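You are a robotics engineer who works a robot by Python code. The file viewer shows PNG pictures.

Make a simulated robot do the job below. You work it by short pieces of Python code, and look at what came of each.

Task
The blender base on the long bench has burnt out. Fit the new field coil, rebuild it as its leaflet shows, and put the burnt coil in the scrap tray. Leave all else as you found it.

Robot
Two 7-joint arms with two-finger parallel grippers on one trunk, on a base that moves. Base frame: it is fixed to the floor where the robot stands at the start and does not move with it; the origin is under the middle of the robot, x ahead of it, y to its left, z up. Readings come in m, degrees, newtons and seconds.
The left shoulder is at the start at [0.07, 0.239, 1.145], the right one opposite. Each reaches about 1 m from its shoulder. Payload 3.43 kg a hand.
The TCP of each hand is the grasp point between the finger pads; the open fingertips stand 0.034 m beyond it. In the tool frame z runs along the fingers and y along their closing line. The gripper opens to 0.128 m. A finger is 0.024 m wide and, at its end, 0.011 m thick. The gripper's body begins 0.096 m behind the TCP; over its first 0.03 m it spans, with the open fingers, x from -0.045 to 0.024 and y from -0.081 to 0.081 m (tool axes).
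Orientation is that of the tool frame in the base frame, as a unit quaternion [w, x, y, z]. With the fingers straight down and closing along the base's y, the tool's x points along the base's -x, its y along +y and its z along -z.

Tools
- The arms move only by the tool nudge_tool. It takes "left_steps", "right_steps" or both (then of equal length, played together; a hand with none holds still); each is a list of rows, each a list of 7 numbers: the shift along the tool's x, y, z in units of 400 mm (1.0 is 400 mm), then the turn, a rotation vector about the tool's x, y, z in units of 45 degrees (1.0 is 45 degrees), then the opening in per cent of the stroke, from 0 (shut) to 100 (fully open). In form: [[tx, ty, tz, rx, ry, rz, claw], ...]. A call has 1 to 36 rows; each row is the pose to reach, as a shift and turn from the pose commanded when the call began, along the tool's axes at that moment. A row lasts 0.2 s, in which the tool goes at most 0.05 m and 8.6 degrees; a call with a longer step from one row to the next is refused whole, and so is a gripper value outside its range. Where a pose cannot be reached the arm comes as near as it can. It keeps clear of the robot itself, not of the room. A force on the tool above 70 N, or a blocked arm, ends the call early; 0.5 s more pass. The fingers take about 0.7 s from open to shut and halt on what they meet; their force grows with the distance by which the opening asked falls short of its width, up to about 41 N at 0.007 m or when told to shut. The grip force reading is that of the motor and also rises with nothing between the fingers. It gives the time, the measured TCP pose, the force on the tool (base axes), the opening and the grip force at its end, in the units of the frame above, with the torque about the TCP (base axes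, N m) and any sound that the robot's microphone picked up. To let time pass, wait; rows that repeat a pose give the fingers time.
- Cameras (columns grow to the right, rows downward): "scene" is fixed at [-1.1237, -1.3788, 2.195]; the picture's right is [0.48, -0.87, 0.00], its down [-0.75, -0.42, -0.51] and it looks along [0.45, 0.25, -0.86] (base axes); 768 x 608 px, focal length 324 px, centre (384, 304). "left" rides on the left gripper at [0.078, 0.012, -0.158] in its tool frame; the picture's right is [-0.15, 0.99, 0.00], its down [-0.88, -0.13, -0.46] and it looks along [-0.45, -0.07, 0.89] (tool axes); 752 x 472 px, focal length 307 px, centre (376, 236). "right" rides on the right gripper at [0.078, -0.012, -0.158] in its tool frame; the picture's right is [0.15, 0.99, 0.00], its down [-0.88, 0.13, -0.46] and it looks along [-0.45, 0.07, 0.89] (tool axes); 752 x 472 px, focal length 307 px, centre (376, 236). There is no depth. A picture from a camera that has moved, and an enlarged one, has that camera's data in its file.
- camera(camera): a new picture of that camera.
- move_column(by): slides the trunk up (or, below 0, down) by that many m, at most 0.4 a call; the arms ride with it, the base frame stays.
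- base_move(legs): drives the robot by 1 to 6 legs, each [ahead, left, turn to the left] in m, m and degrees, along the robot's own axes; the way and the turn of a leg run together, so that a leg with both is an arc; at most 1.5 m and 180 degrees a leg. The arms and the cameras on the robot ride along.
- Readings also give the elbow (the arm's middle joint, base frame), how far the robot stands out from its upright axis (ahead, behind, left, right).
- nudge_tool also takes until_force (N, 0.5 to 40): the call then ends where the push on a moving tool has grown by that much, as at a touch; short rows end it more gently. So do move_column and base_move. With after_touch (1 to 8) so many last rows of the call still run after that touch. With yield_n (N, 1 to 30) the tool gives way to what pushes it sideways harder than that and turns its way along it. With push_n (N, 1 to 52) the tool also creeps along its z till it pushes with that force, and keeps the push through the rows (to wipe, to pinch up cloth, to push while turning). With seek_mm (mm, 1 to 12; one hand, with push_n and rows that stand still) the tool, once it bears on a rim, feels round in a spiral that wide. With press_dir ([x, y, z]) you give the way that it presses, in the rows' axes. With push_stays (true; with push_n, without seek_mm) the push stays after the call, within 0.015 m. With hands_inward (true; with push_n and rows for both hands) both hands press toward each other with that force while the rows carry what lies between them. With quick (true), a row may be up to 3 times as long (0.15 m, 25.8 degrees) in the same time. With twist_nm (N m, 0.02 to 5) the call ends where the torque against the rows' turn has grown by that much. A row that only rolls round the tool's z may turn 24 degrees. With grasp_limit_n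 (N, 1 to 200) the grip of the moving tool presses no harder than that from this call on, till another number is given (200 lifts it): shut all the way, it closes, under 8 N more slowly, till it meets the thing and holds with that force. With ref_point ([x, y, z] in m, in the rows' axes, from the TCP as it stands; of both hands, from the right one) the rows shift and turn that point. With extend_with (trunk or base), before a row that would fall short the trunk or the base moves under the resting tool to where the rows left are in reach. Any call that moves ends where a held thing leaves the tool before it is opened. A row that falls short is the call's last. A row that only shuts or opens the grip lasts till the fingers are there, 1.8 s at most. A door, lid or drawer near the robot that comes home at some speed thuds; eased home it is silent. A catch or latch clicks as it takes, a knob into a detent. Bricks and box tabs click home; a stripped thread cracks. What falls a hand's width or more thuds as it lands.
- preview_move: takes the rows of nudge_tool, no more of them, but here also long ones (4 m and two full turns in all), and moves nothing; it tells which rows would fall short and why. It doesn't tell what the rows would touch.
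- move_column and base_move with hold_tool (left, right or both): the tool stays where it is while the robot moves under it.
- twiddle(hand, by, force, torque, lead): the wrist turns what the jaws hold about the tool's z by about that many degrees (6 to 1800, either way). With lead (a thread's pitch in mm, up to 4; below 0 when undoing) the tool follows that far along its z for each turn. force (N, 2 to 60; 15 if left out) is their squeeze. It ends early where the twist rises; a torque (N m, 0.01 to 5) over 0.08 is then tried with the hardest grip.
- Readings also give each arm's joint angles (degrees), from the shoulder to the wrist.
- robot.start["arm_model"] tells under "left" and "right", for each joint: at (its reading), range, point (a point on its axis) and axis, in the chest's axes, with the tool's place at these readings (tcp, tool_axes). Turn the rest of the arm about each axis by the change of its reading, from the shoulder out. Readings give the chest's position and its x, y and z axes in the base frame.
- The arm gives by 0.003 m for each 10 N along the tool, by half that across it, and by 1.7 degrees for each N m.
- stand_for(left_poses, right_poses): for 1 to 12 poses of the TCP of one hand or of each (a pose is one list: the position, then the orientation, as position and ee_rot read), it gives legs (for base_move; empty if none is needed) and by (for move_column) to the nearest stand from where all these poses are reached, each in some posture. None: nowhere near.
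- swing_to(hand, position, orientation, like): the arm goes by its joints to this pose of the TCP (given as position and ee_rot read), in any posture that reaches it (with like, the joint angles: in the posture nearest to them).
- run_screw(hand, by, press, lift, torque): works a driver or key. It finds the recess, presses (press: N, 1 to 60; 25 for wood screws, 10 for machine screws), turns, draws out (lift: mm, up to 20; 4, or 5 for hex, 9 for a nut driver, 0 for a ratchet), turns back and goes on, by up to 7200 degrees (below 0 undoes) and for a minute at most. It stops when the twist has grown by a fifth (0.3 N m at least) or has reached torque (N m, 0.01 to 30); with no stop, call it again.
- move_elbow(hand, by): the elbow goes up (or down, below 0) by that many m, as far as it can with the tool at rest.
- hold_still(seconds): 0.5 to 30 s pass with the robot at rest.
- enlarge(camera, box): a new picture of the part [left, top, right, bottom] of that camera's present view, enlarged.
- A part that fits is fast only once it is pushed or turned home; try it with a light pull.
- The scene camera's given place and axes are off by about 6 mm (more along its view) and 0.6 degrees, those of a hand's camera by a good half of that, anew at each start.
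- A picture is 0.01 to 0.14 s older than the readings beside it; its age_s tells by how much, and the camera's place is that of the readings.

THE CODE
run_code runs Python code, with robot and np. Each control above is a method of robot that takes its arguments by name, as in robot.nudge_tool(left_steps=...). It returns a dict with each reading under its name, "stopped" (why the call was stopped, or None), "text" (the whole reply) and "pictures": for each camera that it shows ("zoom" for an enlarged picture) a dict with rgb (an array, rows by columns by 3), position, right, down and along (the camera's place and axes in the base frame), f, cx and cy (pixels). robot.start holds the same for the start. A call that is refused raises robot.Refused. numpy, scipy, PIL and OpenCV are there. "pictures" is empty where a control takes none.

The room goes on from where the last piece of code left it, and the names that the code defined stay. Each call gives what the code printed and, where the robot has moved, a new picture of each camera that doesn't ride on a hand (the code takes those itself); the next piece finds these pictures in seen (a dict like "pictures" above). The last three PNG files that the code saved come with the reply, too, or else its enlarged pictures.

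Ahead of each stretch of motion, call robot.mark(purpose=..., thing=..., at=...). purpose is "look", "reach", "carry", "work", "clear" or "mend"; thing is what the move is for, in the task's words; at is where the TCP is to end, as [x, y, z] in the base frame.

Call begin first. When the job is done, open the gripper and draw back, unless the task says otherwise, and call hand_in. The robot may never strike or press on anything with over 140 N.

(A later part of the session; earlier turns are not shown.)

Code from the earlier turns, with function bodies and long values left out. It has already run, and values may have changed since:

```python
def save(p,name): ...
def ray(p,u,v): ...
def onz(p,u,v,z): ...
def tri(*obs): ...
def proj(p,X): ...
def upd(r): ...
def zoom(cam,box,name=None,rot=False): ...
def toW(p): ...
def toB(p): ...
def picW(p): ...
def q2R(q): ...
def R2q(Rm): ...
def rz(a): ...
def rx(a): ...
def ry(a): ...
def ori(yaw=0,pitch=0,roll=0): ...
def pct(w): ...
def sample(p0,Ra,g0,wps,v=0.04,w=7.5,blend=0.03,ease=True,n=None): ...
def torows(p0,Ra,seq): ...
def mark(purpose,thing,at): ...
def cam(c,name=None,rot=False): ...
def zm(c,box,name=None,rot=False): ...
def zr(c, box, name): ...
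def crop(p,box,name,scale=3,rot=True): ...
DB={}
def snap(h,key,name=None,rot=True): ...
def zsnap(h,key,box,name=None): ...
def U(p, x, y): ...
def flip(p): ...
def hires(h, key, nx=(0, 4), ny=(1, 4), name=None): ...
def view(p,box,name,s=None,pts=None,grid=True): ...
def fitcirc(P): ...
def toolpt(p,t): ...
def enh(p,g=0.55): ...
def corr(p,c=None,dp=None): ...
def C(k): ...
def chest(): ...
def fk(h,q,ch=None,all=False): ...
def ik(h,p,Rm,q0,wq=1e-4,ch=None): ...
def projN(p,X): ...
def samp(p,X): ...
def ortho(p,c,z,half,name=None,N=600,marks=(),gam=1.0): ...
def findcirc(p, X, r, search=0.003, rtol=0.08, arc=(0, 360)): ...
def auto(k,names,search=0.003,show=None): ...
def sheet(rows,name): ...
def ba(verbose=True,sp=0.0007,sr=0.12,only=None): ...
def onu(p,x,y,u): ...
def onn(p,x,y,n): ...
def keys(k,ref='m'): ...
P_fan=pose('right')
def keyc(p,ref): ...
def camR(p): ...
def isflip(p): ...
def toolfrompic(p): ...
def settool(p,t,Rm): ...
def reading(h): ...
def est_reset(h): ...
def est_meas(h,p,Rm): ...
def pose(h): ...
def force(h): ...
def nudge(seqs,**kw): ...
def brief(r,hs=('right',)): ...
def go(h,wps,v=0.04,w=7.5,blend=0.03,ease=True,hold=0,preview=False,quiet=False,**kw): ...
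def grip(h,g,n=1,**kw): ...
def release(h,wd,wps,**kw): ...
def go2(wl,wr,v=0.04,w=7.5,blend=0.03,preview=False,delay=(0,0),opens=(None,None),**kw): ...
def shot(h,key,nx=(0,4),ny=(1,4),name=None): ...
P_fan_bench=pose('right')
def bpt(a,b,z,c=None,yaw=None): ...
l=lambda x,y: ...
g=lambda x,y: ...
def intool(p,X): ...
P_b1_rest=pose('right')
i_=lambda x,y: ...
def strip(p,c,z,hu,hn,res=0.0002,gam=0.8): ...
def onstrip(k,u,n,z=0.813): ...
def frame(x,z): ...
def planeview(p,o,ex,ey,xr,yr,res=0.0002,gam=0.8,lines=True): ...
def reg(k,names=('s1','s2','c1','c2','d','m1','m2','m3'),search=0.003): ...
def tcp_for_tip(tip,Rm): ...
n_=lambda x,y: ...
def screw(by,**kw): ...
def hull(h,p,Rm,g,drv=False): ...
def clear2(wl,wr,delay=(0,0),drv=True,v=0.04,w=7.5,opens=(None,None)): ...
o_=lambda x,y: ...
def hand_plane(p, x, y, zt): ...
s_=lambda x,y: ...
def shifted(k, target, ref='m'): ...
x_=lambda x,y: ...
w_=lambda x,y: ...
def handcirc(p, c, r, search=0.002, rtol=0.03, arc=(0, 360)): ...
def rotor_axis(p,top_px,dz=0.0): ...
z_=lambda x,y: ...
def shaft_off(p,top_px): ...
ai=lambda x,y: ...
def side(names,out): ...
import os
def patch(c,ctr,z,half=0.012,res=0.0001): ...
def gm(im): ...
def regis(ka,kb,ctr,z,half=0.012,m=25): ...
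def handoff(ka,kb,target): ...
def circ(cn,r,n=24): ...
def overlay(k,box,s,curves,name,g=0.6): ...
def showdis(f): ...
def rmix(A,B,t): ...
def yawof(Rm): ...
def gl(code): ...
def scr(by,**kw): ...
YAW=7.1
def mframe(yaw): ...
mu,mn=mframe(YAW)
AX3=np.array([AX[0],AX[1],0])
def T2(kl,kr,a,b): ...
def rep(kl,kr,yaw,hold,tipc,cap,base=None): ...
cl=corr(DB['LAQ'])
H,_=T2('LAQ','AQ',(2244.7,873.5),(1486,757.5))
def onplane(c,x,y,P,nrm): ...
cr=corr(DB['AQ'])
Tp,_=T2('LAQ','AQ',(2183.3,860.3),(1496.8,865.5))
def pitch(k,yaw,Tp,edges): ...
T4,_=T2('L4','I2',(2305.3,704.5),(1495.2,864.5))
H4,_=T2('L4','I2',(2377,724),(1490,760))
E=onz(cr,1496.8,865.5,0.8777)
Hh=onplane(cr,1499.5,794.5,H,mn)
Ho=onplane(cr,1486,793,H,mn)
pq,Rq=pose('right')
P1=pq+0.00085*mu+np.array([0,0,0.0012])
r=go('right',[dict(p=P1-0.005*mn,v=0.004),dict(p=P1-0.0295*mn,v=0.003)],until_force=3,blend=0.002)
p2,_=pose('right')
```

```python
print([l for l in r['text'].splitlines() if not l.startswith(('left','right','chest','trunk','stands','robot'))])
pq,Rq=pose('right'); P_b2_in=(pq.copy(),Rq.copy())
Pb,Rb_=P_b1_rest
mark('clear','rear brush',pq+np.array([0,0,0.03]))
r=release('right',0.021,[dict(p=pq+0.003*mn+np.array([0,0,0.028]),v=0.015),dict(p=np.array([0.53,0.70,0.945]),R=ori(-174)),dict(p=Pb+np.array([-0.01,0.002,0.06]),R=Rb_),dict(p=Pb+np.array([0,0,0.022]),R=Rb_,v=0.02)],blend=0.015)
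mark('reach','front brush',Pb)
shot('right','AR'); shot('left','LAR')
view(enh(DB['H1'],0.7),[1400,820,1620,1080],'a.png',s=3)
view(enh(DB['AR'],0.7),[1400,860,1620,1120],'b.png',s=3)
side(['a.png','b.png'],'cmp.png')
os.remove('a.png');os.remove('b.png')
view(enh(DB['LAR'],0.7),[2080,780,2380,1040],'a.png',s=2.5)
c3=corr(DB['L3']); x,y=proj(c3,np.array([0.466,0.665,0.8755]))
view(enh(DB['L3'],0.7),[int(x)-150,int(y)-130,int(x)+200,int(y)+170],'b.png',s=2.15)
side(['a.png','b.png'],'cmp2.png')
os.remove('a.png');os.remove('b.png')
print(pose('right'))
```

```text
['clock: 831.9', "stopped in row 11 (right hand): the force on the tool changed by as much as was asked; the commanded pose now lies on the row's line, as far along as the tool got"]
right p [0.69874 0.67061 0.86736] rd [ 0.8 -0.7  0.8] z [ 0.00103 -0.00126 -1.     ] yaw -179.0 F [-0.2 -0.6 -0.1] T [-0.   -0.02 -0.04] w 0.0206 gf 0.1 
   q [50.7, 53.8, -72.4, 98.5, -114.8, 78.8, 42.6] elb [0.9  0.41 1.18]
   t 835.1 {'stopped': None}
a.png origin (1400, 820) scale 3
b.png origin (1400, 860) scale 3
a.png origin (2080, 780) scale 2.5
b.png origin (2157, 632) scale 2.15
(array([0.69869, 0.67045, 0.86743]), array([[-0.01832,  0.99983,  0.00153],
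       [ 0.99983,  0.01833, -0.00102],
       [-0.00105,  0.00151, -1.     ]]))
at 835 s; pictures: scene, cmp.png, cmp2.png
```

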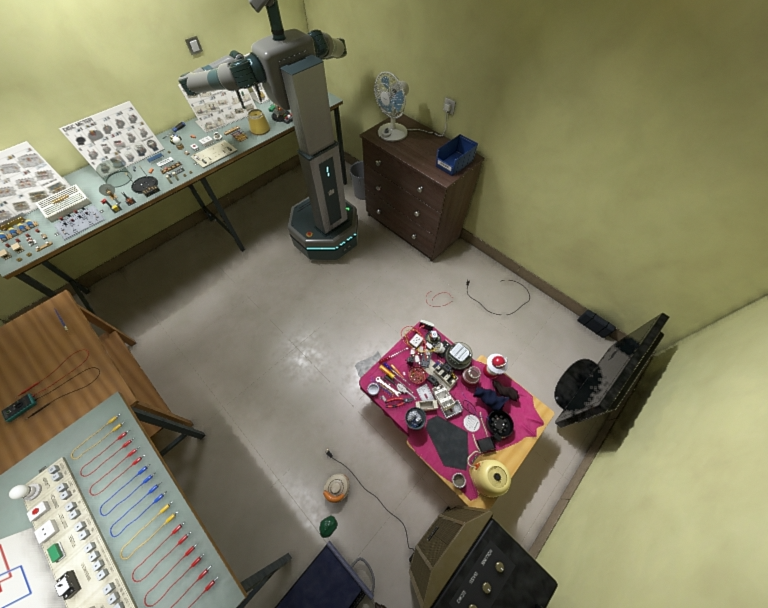

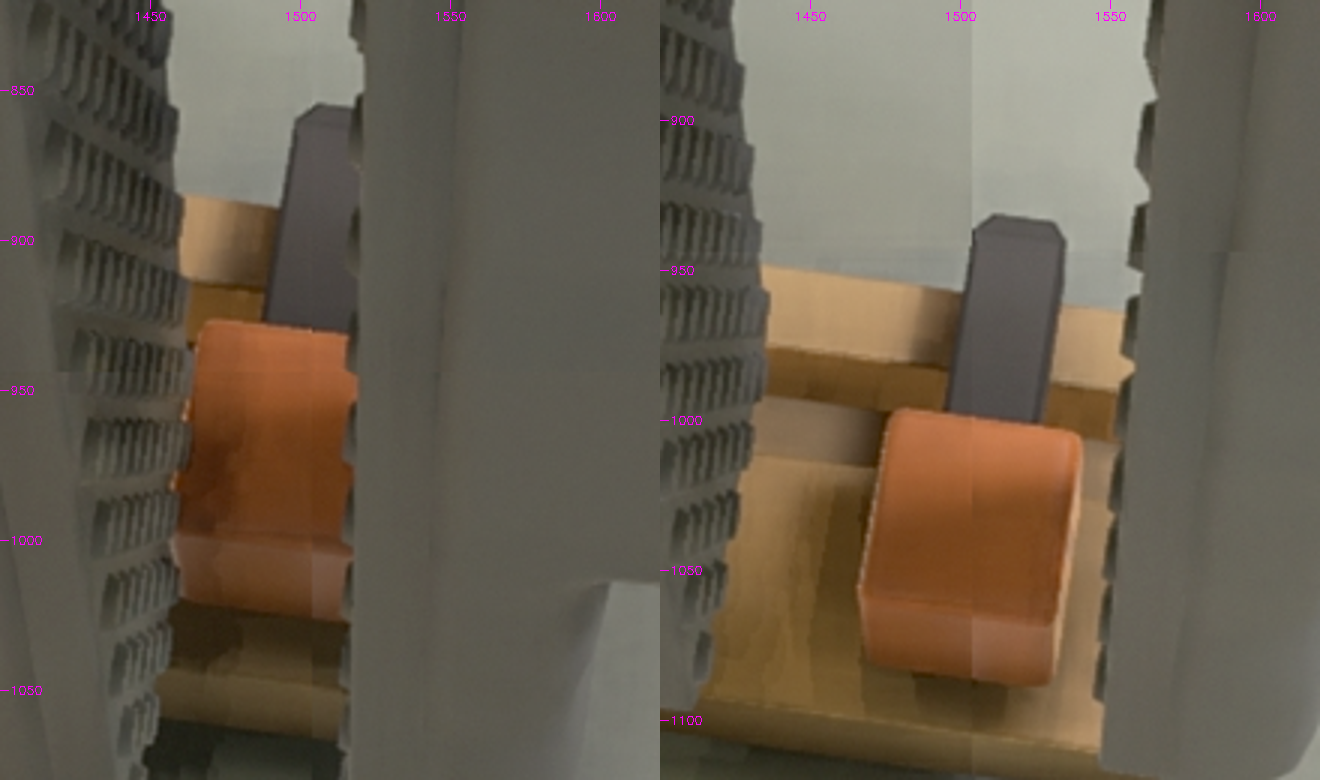

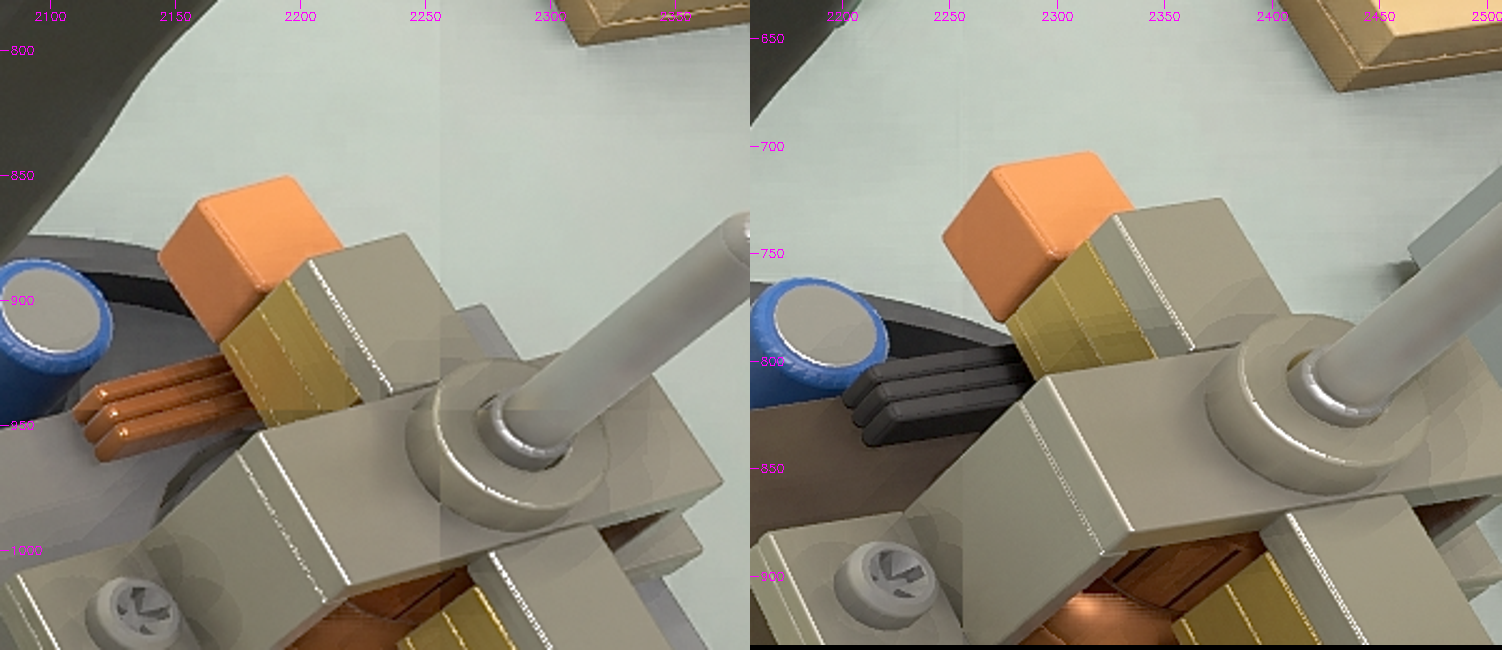

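```python
cP=corr(DB['AR'])
A=np.array([onz(cP,*q,0.8186) for q in [(1477,995.5),(1541.5,1003.5),(1533,1066),(1466,1058)]])
print(A,A.mean(0))
Tq=onz(cP,1522,933,0.815); print('tip',Tq, np.degrees(np.arctan2(*( (A.mean(0)-Tq)[:2]*[-1,1]))))
# same hold as for the rear brush: TCP = cap centre + (0, 0.0096)
Pg=A.mean(0)+np.array([-0.0002,0.0095,0]); Pg[2]=0.8443; print(Pg)
Rfront=ori(YAW)
# holder's centre line from the rear insertion
print('rear line offset',(P_b2_in[0]-AX3)@mu,(P_b2_in[0]-AX3)@mn,P_b2_in[0][2])
Ps=AX3+0.0000*mu-0.0689*mn+np.array([0,0,0.9072])
wps=[dict(p=Pg+np.array([0,0,0.03]),v=0.015),dict(p=np.array([0.66,0.62,0.93]),R=ori(-120)),dict(p=np.array([0.56,0.555,0.93]),R=ori(-30)),dict(p=Ps+0.02*mu-0.012*mn+np.array([0,0,0.004]),R=Rfront),dict(p=Ps,R=Rfront,v=0.012)]
clear2([],[dict(p=Pg)]+wps,drv=False,w=8.2)
go('right',wps,w=8.2,blend=0.03,preview=True)
```

```text
[[0.70372 0.65595 0.8186 ]
 [0.69183 0.65561 0.8186 ]
 [0.69148 0.66792 0.8186 ]
 [0.70352 0.66837 0.8186 ]] [0.69764 0.66197 0.8186 ]
tip [0.69789 0.63998 0.815  ] 0.6671572958256575
[0.69744 0.67147 0.8443 ]
rear line offset -0.0002773982721793879 0.04229630495976846 0.9071985775678918
[0.245, 0.245, 0.244, 0.243, 0.239, 0.236, 0.233, 0.232, 0.214, 0.197, 0.181, 0.168, 0.156, 0.147, 0.14, 0.136, 0.136, 0.137, 0.141, 0.147, 0.134, 0.12, 0.107, 0.094, 0.083, 0.072, 0.064, 0.051, 0.04, 0.036]
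27 right hand would fall short: row 24, 25, 26, 27 (row 24: joint 6, 7 at its end (1 is at the shoulder); short by 0.003 m and 62.0 degrees; another posture of the arm reaches the last pose; with extend_with the robot looks for a place from which the rows are in reach)
at 835 s; pictures: scene
```

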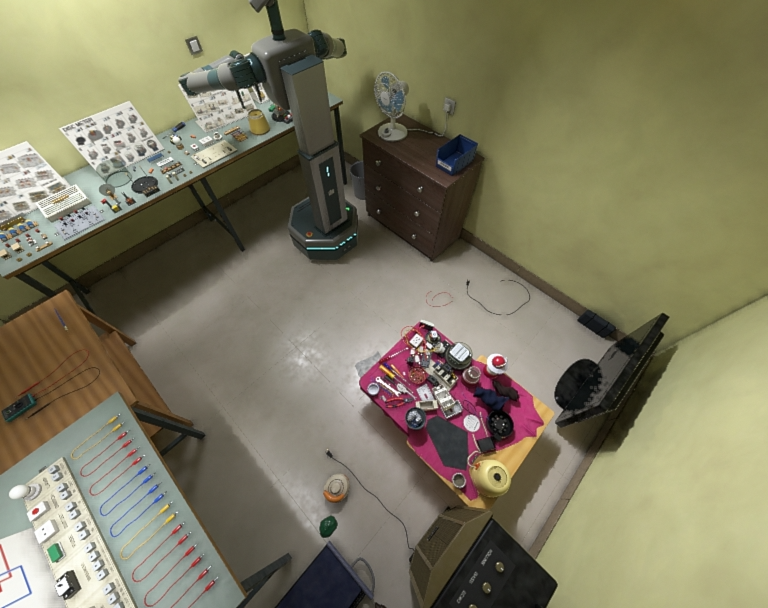

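```python
_torows0=torows
def torows(*a,**k):
    rows=[list(x) for x in _torows0(*a,**k)]
    prev=np.zeros(3)
    for rw in rows:
        v_=np.array(rw[3:6]); m_=np.linalg.norm(v_)
        if m_>2:
            alt=v_*(1-8/m_)
            if np.linalg.norm(alt-prev)<np.linalg.norm(v_-prev): v_=alt
        rw[3:6]=[float(q_) for q_ in v_]; prev=v_
    return rows
go('right',wps,w=8.2,blend=0.03,preview=True)
```

```text
27 every row is in reach
at 835 s; pictures: scene
```

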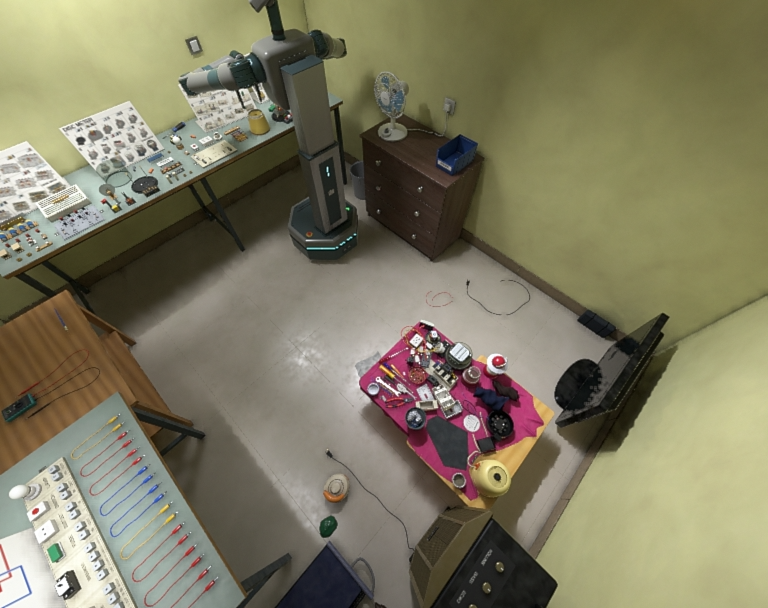

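```python
r=go('right',[dict(p=np.array([Pg[0],Pg[1],0.856]),R=Rb_,v=0.008),dict(p=Pg,R=Rb_,v=0.006)],blend=0.004)
r=grip('right',0)
assert 0.0100<r['right_gripper_width']<0.012
mark('carry','front brush',Ps+0.027*mn)
r=go('right',wps,w=8.2,blend=0.03)
shot('right','AS'); shot('left','LAS')
view(enh(DB['AS'],0.55),[1460,745,1540,945],'a.png',s=4)
view(enh(DB['AQ'],0.55),[1460,745,1540,945],'b.png',s=4)
view(enh(DB['G3'],0.55),[1460,745,1540,945],'c.png',s=4)
side(['a.png','b.png','c.png'],'cmp.png')
for n_ in 'abc': os.remove(n_+'.png')
view(enh(DB['LAS'],0.6),[2230,990,2430,1190],'l.png',s=4.5)
print(pose('right'))
```

```text
right p [0.69715 0.6719  0.84424] rd [-0.6  1.  -0.1] z [ 0.00048 -0.00098 -1.     ] yaw -179.0 F [-0.3  0.  -0.1] T [ 0.01  0.01 -0.01] w 0.0206 gf 0.1 
   q [49.2, 52.4, -72.9, 95.7, -116.1, 76.7, 41.9] elb [0.89 0.41 1.17]
   t 836.5 {'stopped': None}
right p [0.69702 0.67223 0.84433] rd [-0.4  1.   0.3] z [ 0.00105 -0.00127 -1.     ] yaw -178.9 F [ 0.4 -0.1  0.2] T [-0.01 -0.   -0.02] w 0.0105 gf 40.7 
   q [49.2, 52.4, -72.8, 95.7, -116.0, 76.8, 41.8] elb [0.89 0.41 1.17]
   t 837.1 {'stopped': None, 'left_mean force': [-0.17, 0.01, -0.38], 'right_mean force': [0.09, -0.26, 0.17]}
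right p [0.48483 0.57216 0.90748] rd [-0.  0.  0.] z [-0.00053 -0.00431 -0.99999] yaw 6.8 F [ 0.3 -0.   0.8] T [-0.03  0.03  0.01] w 0.0105 gf 40.7 
   q [65.5, 38.3, -95.1, 120.5, -117.1, 82.7, -101.8] elb [0.82 0.51 1.2 ]
   t 843.8 {'stopped': None}
a.png origin (1460, 745) scale 4
b.png origin (1460, 745) scale 4
c.png origin (1460, 745) scale 4
l.png origin (2230, 990) scale 4.5
(array([0.48483, 0.57188, 0.90697]), array([[ 0.11841, -0.99296, -0.00053],
       [-0.99295, -0.11841, -0.00452],
       [ 0.00443,  0.00107, -0.99999]]))
at 844 s; pictures: scene, cmp.png, l.png
```

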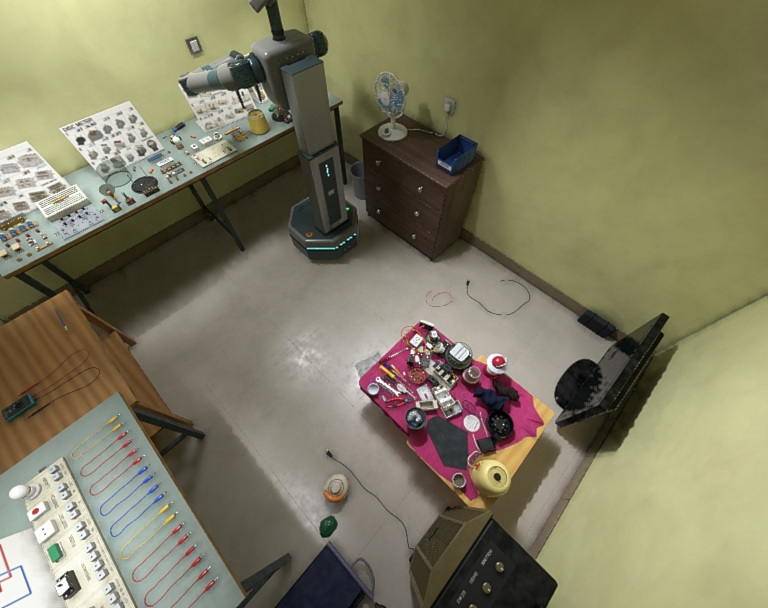

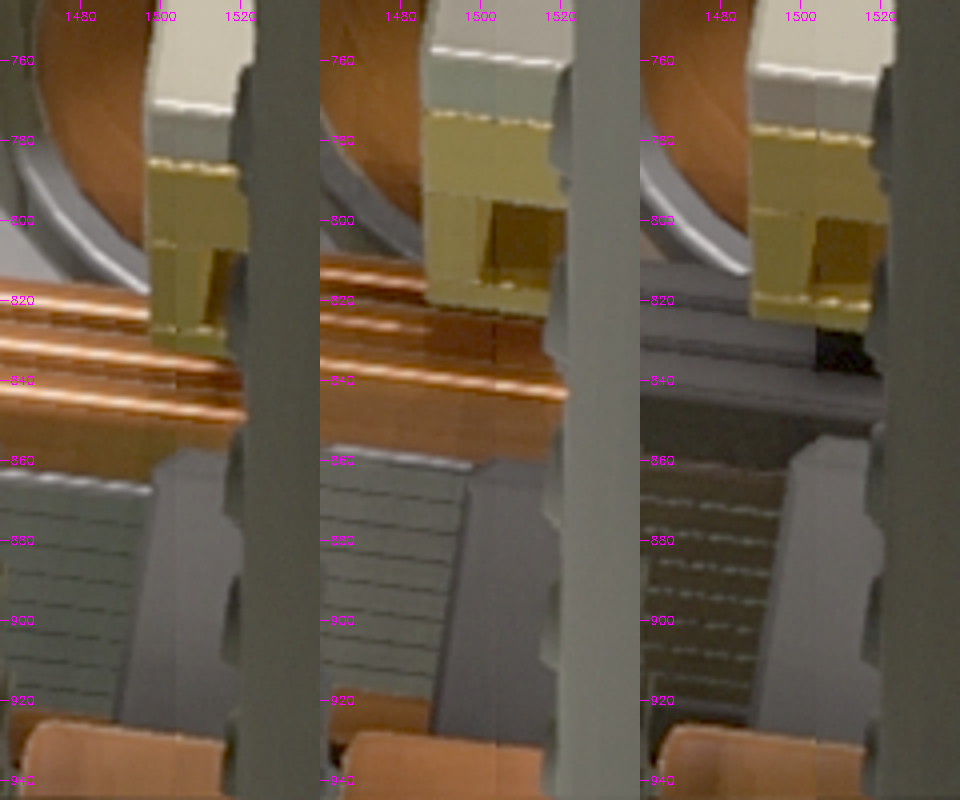

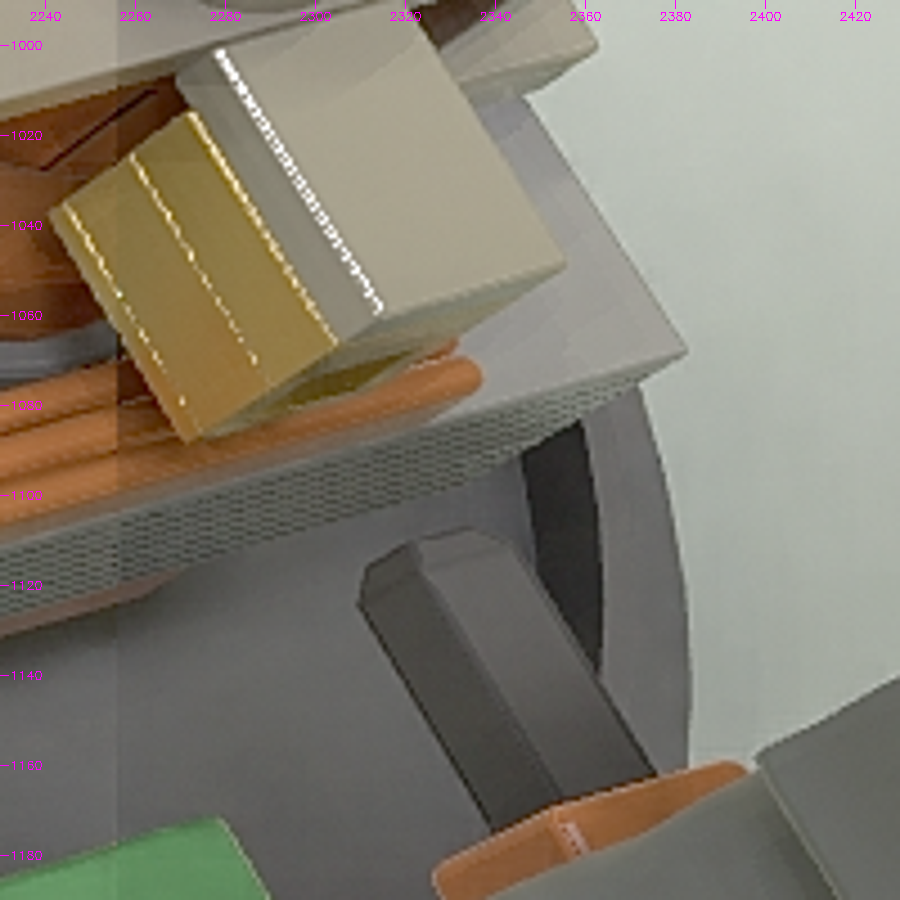

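```python
cl=corr(DB['LAS']); cr=corr(DB['AS'])
H,e=T2('LAS','AS',(2314.5,1060),(1496.5,770.5)); Tp,e2=T2('LAS','AS',(2323,1116),(1498,862.5))
print(H,e,Tp,e2,'tip-holder',np.round(np.array([(Tp-H)@mu,(Tp-H)@mn,(Tp-H)[2]])*1000,2))
Ho=onplane(cr,1497,805.5,H,mn); print('outer',Ho)
for zc in (0.8780,0.8790,0.8800):
    E=onz(cr,1498,862.5,zc); print(zc,'carbon edge - outer edge',(E-Ho)@mu*1000,'gap',(E-Ho)@mn*1000)
Xo=onplane(cl,2314.5,1060,H,mn); print('Xo',Xo)
for q in [(2289.5,1075.5),(2274.5,1085.5),(2272,1088)]:
    X=onplane(cl,*q,Xo,mu); print('hole',q,'z',round(X[2],5),'n',round((X-Xo)@mn*1000,2))
E=onz(cr,1498,862.5,0.879); off=(E-Ho)@mu
for q,o in [((2323,1116),0),((2309.5,1124.5),0),((2343,1110.5),0.0058)]:
    X=onplane(cl,*q,Xo+(off+o)*mu,mu); print('carbon',q,'z',round(X[2],5),'n',round((X-Xo)@mn*1000,2))
def pitch2(c,P,a,b):
    A=onplane(c,*a,P,mu);B=onplane(c,*b,P,mu); d=B-A
    print('len',round(abs(d@mn)*1000,1),'slope along +n',round(np.degrees(np.arctan(d[2]/(d@mn))),2))
pitch2(cl,Xo+off*mu,(2355,1168),(2323,1116));pitch2(cl,Xo+off*mu,(2339.5,1175),(2309.5,1124.5));pitch2(cl,Xo+(off+0.0058)*mu,(2376,1162),(2343,1110.5))
pitch2(cl,Xo,(2314.5,1059),(2278.5,1001));pitch2(cl,Xo,(2304.5,1066),(2272.5,1015))
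C,e3=T2('LAS','AS',(2354,1170),(1467,926)); print('cap-holder',(C-H)@mn*1000)
```

```text
[0.47476 0.61323 0.88962] 5.752578073884394e-05 [0.47813 0.60185 0.87913] 5.309505374520393e-05 tip-holder [  1.93 -11.71 -10.49]
outer [0.47479 0.61323 0.87891]
0.878 carbon edge - outer edge 1.781218754769797 gap -11.099571067195162
0.879 carbon edge - outer edge 1.8734089260939586 gap -11.684707563460307
0.88 carbon edge - outer edge 1.9655990974181201 gap -12.269844059725452
Xo [0.47491 0.61324 0.88937]
hole (2289.5, 1075.5) z 0.87866 n 0.11
hole (2274.5, 1085.5) z 0.87176 n 0.03
hole (2272, 1088) z 0.87042 n -0.15
carbon (2323, 1116) z 0.87907 n -11.65
carbon (2309.5, 1124.5) z 0.87313 n -11.82
carbon (2343, 1110.5) z 0.87878 n -11.64
len 13.8 slope along +n -0.7
len 13.5 slope along +n 0.24
len 13.8 slope along +n -1.72
len 16.2 slope along +n -0.34
len 14.4 slope along +n -1.15
cap-holder -26.318259423616382
at 844 s; pictures: none, as the robot has not moved
```

```python
pq,Rq=pose('right')
P1=pq+0.0012*mu+np.array([0,0,-0.0008])
r=go('right',[dict(p=P1+0.005*mn,v=0.004),dict(p=P1+0.028*mn,v=0.003)],until_force=3,blend=0.002)
p2,_=pose('right'); print('went',(p2-P1)@mn*1000,(p2-P1)@mu*1000,(p2-P1)[2]*1000)
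shot('right','AS1'); shot('left','LAS1')
view(enh(DB['AS1'],0.7),[1420,780,1580,1040],'a.png',s=3)
view(enh(DB['G1'],0.7),[1420,780,1580,1040],'b.png',s=3)
view(enh(DB['AQ1'],0.7),[1420,780,1580,1040],'c.png',s=3)
side(['a.png','b.png','c.png'],'cmp.png')
for n_ in 'abc': os.remove(n_+'.png')
view(enh(DB['LAS1'],0.7),[2100,820,2450,1170],'l.png',s=2.5)
```

```text
right p [0.48516 0.58241 0.90578] rd [ 0.7  0.1 -0.7] z [-0.00054 -0.00449 -0.99999] yaw 6.8 F [ 0.6 -0.3  0.6] T [-0.01  0.03 -0.01] w 0.0105 gf 41.1 
   q [65.7, 38.0, -94.8, 118.7, -116.5, 82.3, -103.2] elb [0.81 0.51 1.2 ]
   t 845.7 {'stopped': "stopped in row 7 (right hand): the force on the tool changed by as much as was asked; the commanded pose now lies on the row's line, as far along as the tool got"}
went 10.413239809209193 0.4248243788781268 -0.38492648154719866
a.png origin (1420, 780) scale 3
b.png origin (1420, 780) scale 3
c.png origin (1420, 780) scale 3
l.png origin (2100, 820) scale 2.5
at 846 s; pictures: scene, cmp.png, l.png
```

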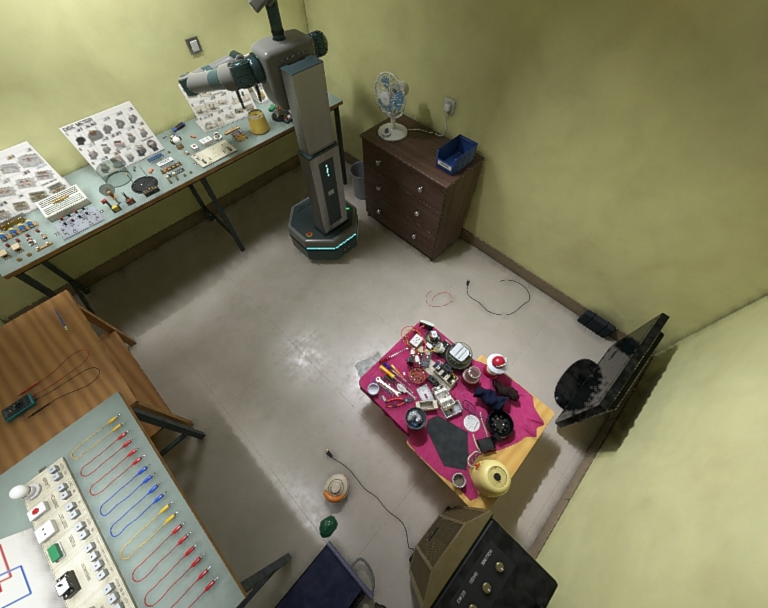

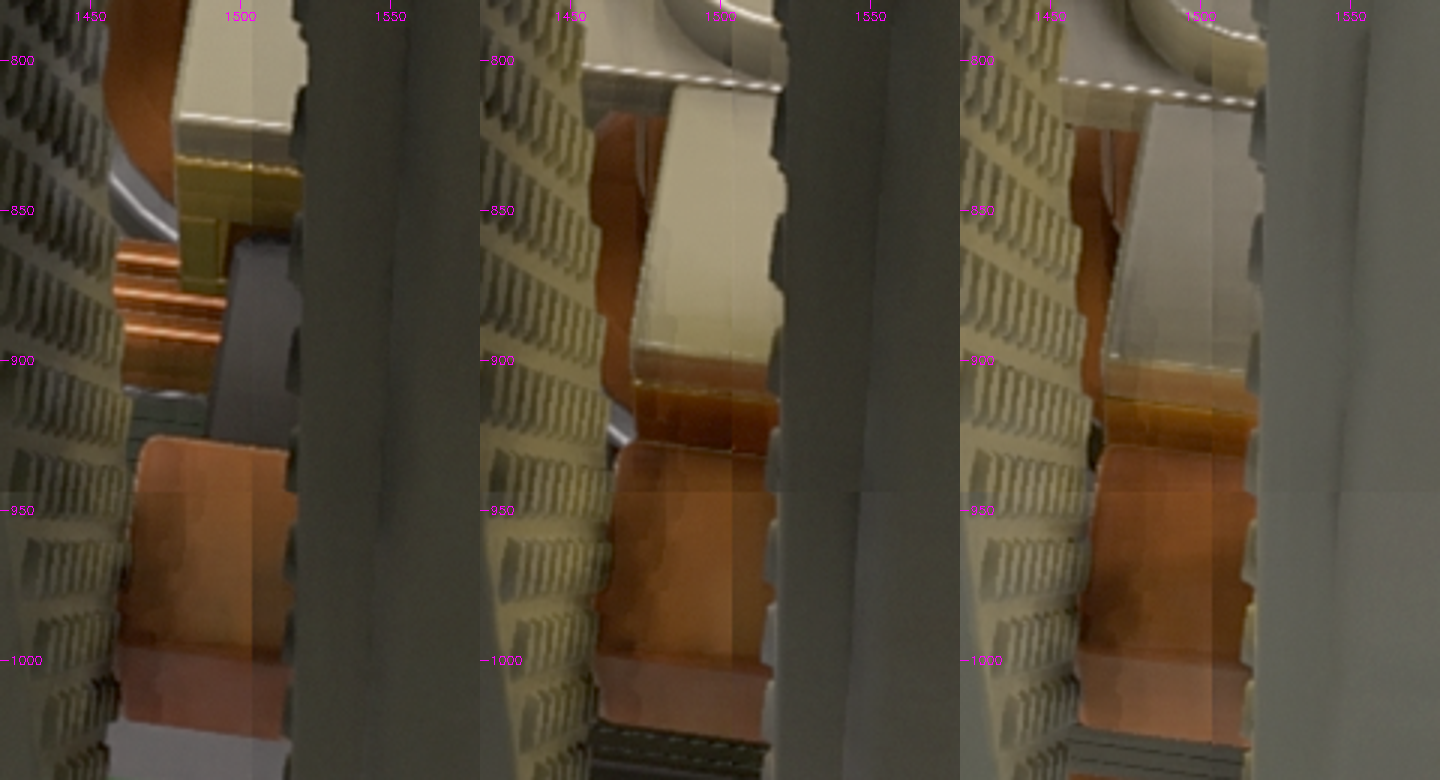

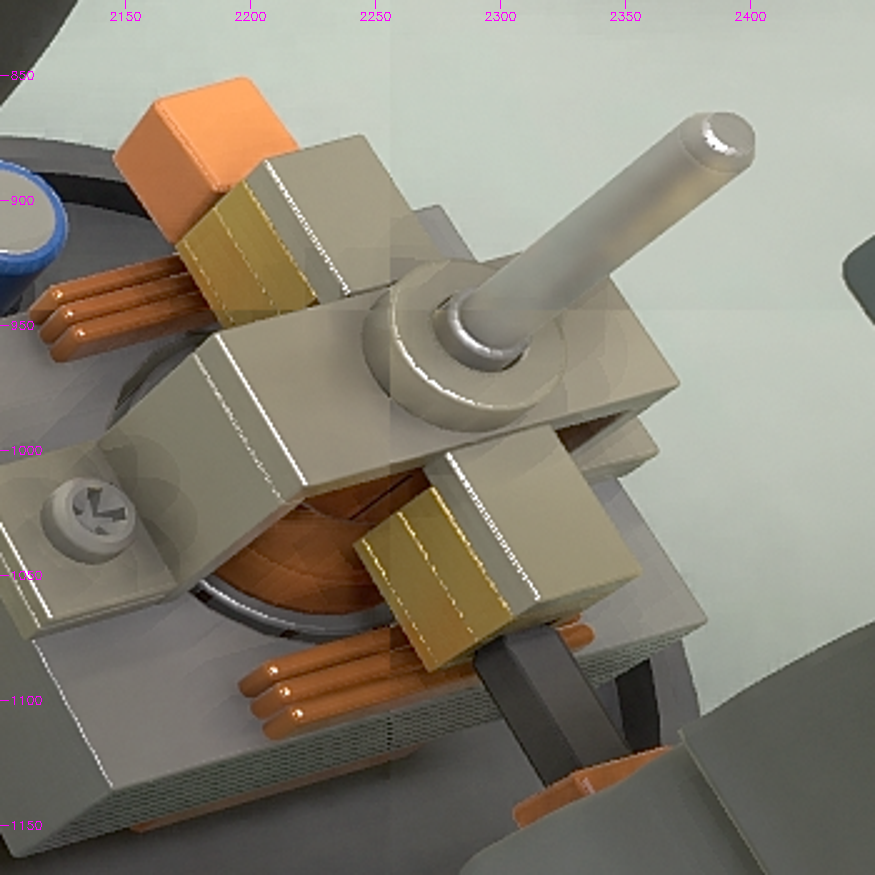

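```python
view(enh(DB['AS1'],0.5),[1465,805,1535,935],'a.png',s=6)
view(enh(DB['LAS1'],0.5),[2255,1035,2375,1155],'b.png',s=6.5)
side(['a.png','b.png'],'cmp.png')
for n_ in 'ab': os.remove(n_+'.png')
print(pose('right'))
```

```text
a.png origin (1465, 805) scale 6
b.png origin (2255, 1035) scale 6.5
(array([0.4851 , 0.58282, 0.90619]), array([[ 0.11828, -0.99298, -0.0013 ],
       [-0.99297, -0.11828, -0.00449],
       [ 0.0043 ,  0.00182, -0.99999]]))
at 846 s; pictures: cmp.png
```

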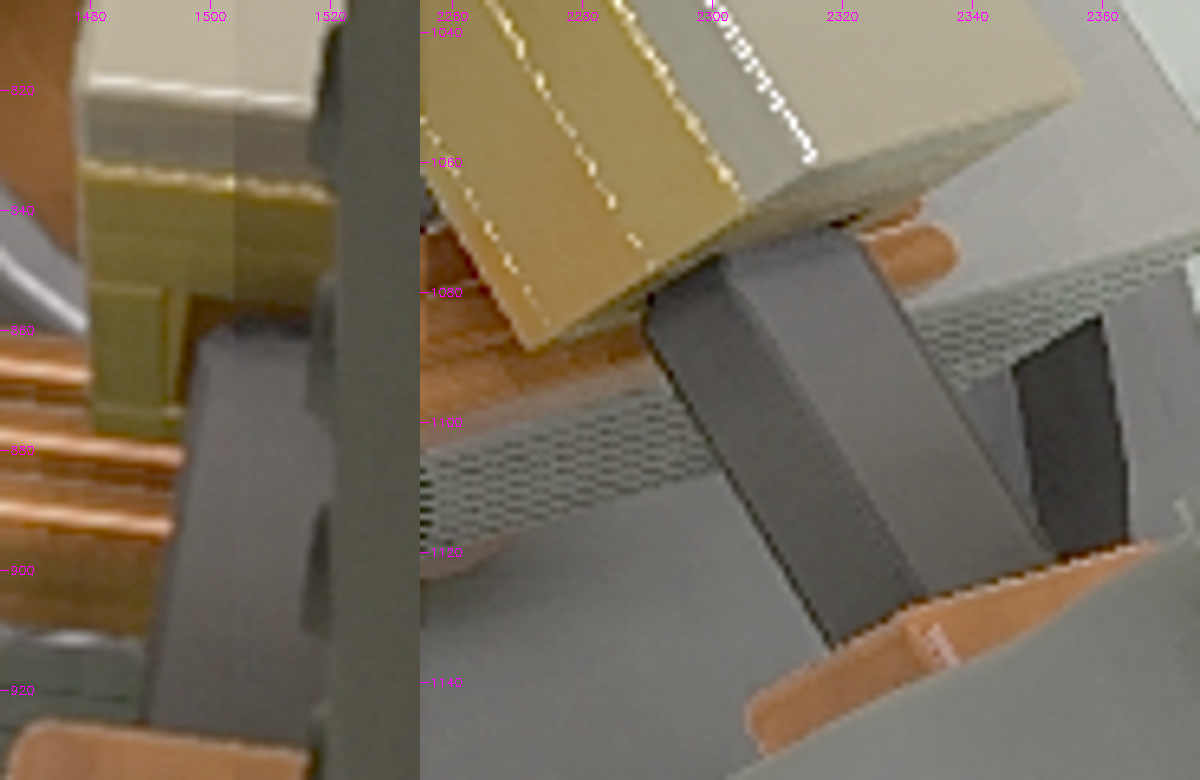

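```python
cl=corr(DB['LAS1']); cr=corr(DB['AS1'])
H,e=T2('LAS1','AS1',(2315.5,1060.5),(1478.5,817.8)); Tp,e2=T2('LAS1','AS1',(2302.5,1077.5),(1498,863.5))
print(H,e,Tp,e2,'tip-holder',np.round(np.array([(Tp-H)@mu,(Tp-H)@mn,(Tp-H)[2]])*1000,2))
Ho=onplane(cr,1479.5,852.5,H,mn); print('outer',Ho, 'hole edge',(onplane(cr,1493,853.5,H,mn)-Ho)@mu*1000,(onplane(cr,1496.5,854.5,H,mn)-Ho)@mu*1000)
for zc in (0.8775,0.8785):
    E=onz(cr,1498,863.5,zc); print(zc,'carbon edge - outer edge',(E-Ho)@mu*1000,'gap',(E-Ho)@mn*1000)
Xo=onplane(cl,2315.5,1060.5,H,mn); print('Xo',Xo, 'width',(onplane(cl,2356.5,1049,H,mn)-Xo)@mu*1000)
for q in [(2290.5,1076),(2275,1086),(2272,1088.8)]:
    X=onplane(cl,*q,Xo,mu); print('hole',q,'z',round(X[2],5),'n',round((X-Xo)@mn*1000,2))
E=onz(cr,1498,863.5,0.878); off=(E-Ho)@mu
for q,o in [((2302.5,1077.5),0),((2289.3,1086),0),((2323,1072),0.0058)]:
    X=onplane(cl,*q,Xo+(off+o)*mu,mu); print('carbon',q,'z',round(X[2],5),'n',round((X-Xo)@mn*1000,2))
```

```text
[0.47482 0.61343 0.88983] 0.00019550249863502253 [0.47836 0.61284 0.87792] 4.741144103065202e-05 tip-holder [  3.44  -1.03 -11.91]
outer [0.47485 0.61344 0.87906] hole edge 2.373278951785473 2.985006993732542
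0.8775 carbon edge - outer edge 3.356169254633839 gap -0.8356176508910828
0.8785 carbon edge - outer edge 3.4488935917863697 gap -1.4198925500484656
Xo [0.47534 0.6135  0.88897] width 11.193028980926155
hole (2290.5, 1076) z 0.87824 n 0.1
hole (2275, 1086) z 0.87117 n 0.09
hole (2272, 1088.8) z 0.86959 n -0.09
carbon (2302.5, 1077.5) z 0.87732 n -0.87
carbon (2289.3, 1086) z 0.87136 n -0.91
carbon (2323, 1072) z 0.87735 n -0.92
at 846 s; pictures: none, as the robot has not moved
```

```python
pq,Rq=pose('right')
P1=pq-0.0005*mu+np.array([0,0,0.0004])
r=go('right',[dict(p=P1,v=0.001),dict(p=P1+0.0175*mn,v=0.003)],until_force=3.5,blend=0.0002)
p2,_=pose('right'); print('went',(p2-P1)@mn*1000,(p2-P1)@mu*1000,(p2-P1)[2]*1000)
shot('right','AS2'); shot('left','LAS2')
view(enh(DB['AS2'],0.7),[1420,780,1580,1040],'a.png',s=3)
view(enh(DB['G1'],0.7),[1420,780,1580,1040],'b.png',s=3)
view(enh(DB['AQ1'],0.7),[1420,780,1580,1040],'c.png',s=3)
side(['a.png','b.png','c.png'],'cmp.png')
for n_ in 'abc': os.remove(n_+'.png')
view(enh(DB['LAS2'],0.7),[2100,820,2450,1170],'l.png',s=2.5)
```

```text
right p [0.48269 0.59768 0.90669] rd [-0.2 -0.   0.3] z [-0.00126 -0.00536 -0.99998] yaw 6.8 F [ 0.2 -1.8 -1.1] T [-0.07 -0.02 -0.02] w 0.0105 gf 41.1 
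   q [66.3, 37.0, -94.4, 116.1, -115.3, 82.1, -105.1] elb [0.81 0.52 1.21]
   t 848.1 {'stopped': "stopped in row 8 (right hand): the force on the tool changed by as much as was asked; the commanded pose now lies on the row's line, as far along as the tool got"}
went 15.04723352408425 -0.056714750735927334 0.10672973707526179
a.png origin (1420, 780) scale 3
b.png origin (1420, 780) scale 3
c.png origin (1420, 780) scale 3
l.png origin (2100, 820) scale 2.5
at 848 s; pictures: scene, cmp.png, l.png
```

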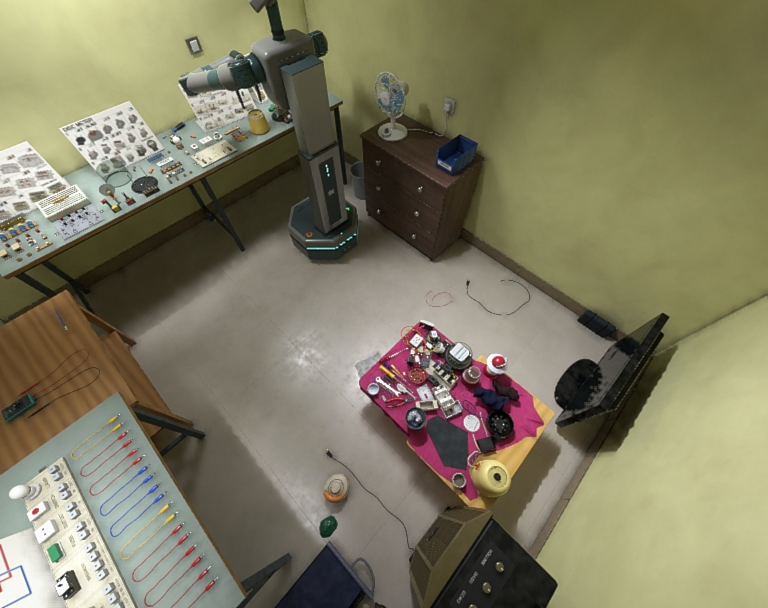

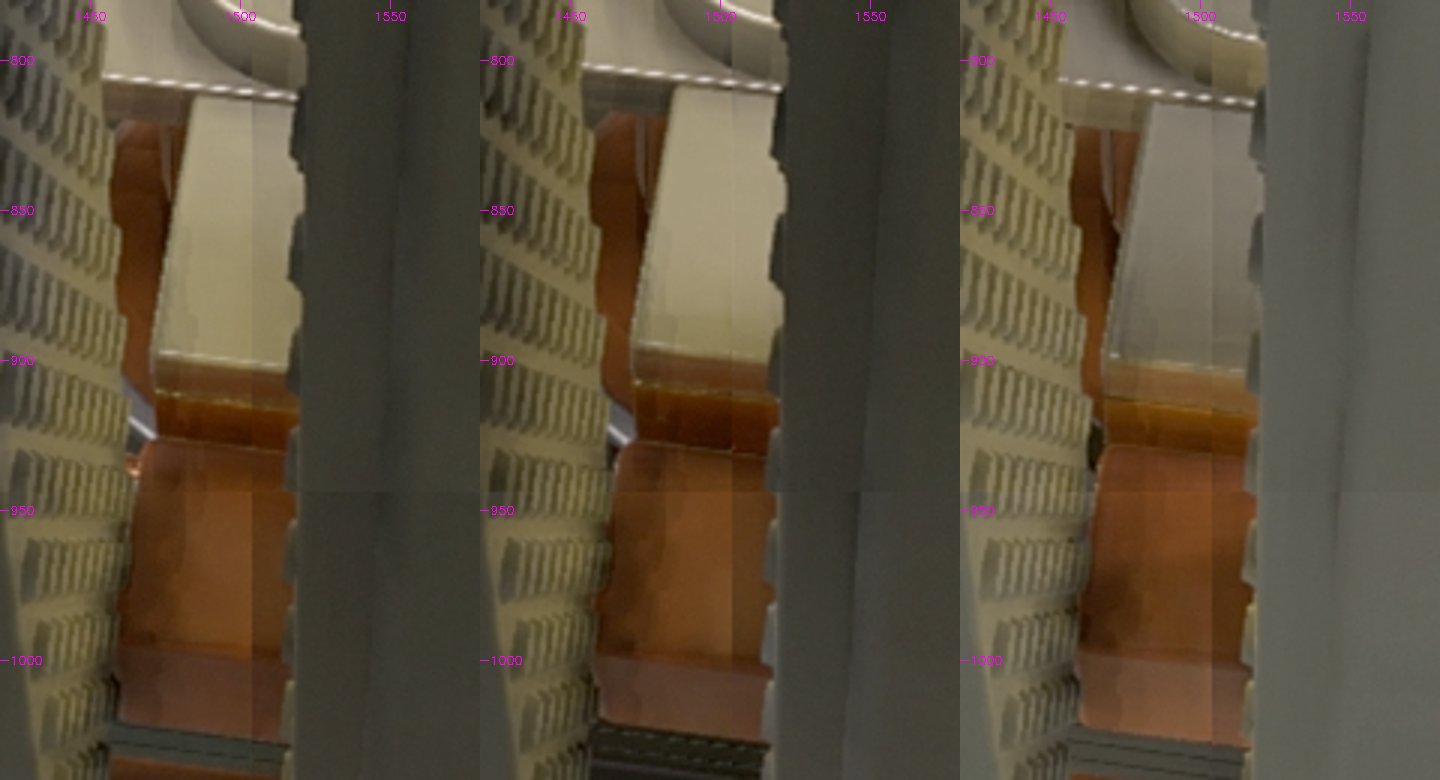

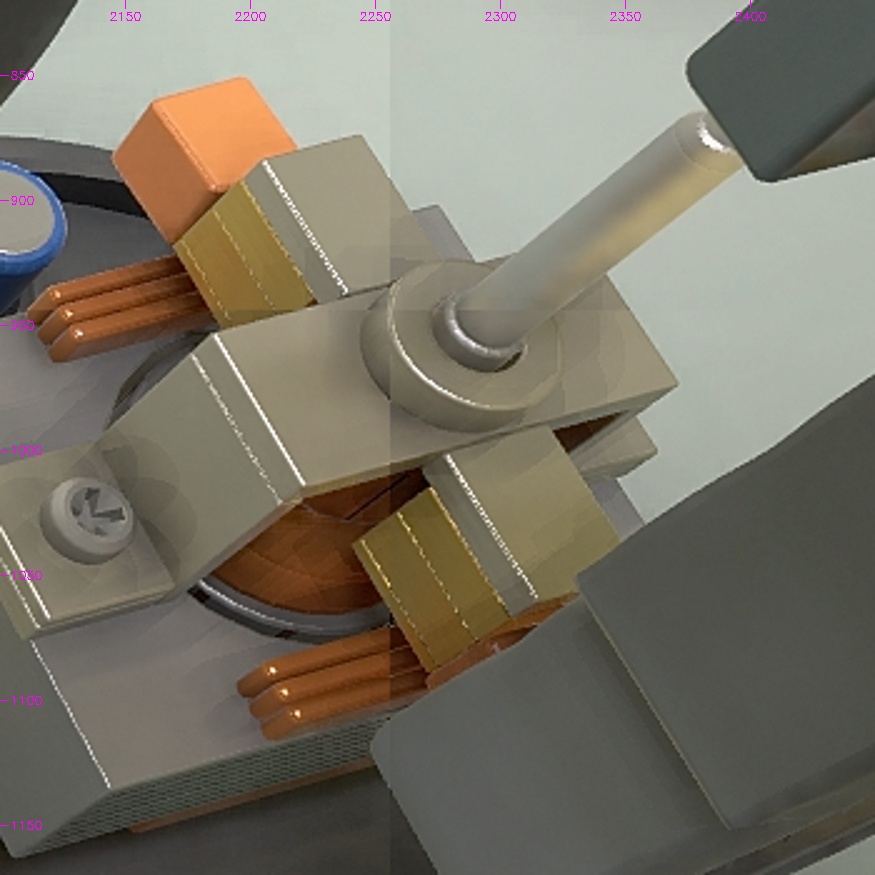

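```python
pq,Rq=pose('right'); P_b1_in=(pq.copy(),Rq.copy())
print(P_fan_bench,P_fan)
Pf,Rf=P_fan_bench
mark('clear','front brush',pq+np.array([0,0,0.03]))
r=release('right',0.021,[dict(p=pq-0.004*mn+np.array([0,0,0.026]),v=0.015),dict(p=np.array([0.54,0.575,0.94]),g=pct(0.035)),dict(p=Pf+np.array([-0.01,0.0,0.07]),R=Rf,g=pct(0.068)),dict(p=Pf+np.array([0,0,0.03]),R=Rf,v=0.02)],blend=0.015)
mark('reach','fan',Pf)
shot('right','AT'); shot('left','LAT')
view(enh(DB['AT'],0.8),[1200,750,1800,1350],'a.png',s=1.2)
view(enh(DB['F3'],0.8),[1200,750,1800,1350],'b.png',s=1.2)
side(['a.png','b.png'],'cmp.png')
view(enh(DB['F1'],0.8),[1200,750,1800,1350],'a.png',s=1.2)
view(enh(DB['F2'],0.8),[1200,750,1800,1350],'b.png',s=1.2)
side(['a.png','b.png'],'cmp2.png')
for n_ in 'ab': os.remove(n_+'.png')
view(enh(DB['LAT'],0.7),[2100,820,2450,1170],'l.png',s=2.5)
print(pose('right'))
```

```text
(array([0.71071, 0.56693, 0.83329]), array([[ 0.02325, -0.99973,  0.00067],
       [-0.99972, -0.02325, -0.00465],
       [ 0.00466, -0.00057, -0.99999]])) (array([0.46726, 0.63885, 0.931  ]), array([[ 0.02371, -0.99972,  0.00085],
       [-0.9997 , -0.02371, -0.00559],
       [ 0.00561, -0.00072, -0.99998]]))
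right p [0.71081 0.56791 0.86329] rd [0.1 0.5 0. ] z [ 0.00193 -0.00212 -1.     ] yaw 1.5 F [ 0.1 -0.1 -0.1] T [-0.07  0.01  0.  ] w 0.0675 gf 0.0 
   q [62.0, 64.7, -97.0, 115.2, -116.6, 66.9, -124.8] elb [0.95 0.38 1.25]
   t 851.5 {'stopped': None}
a.png origin (1200, 750) scale 1.2
b.png origin (1200, 750) scale 1.2
a.png origin (1200, 750) scale 1.2
b.png origin (1200, 750) scale 1.2
l.png origin (2100, 820) scale 2.5
(array([0.70985, 0.5678 , 0.86322]), array([[ 0.02825, -0.9996 ,  0.00212],
       [-0.9996 , -0.02825, -0.00128],
       [ 0.00134, -0.00208, -1.     ]]))
at 852 s; pictures: scene, cmp.png, cmp2.png, l.png
```

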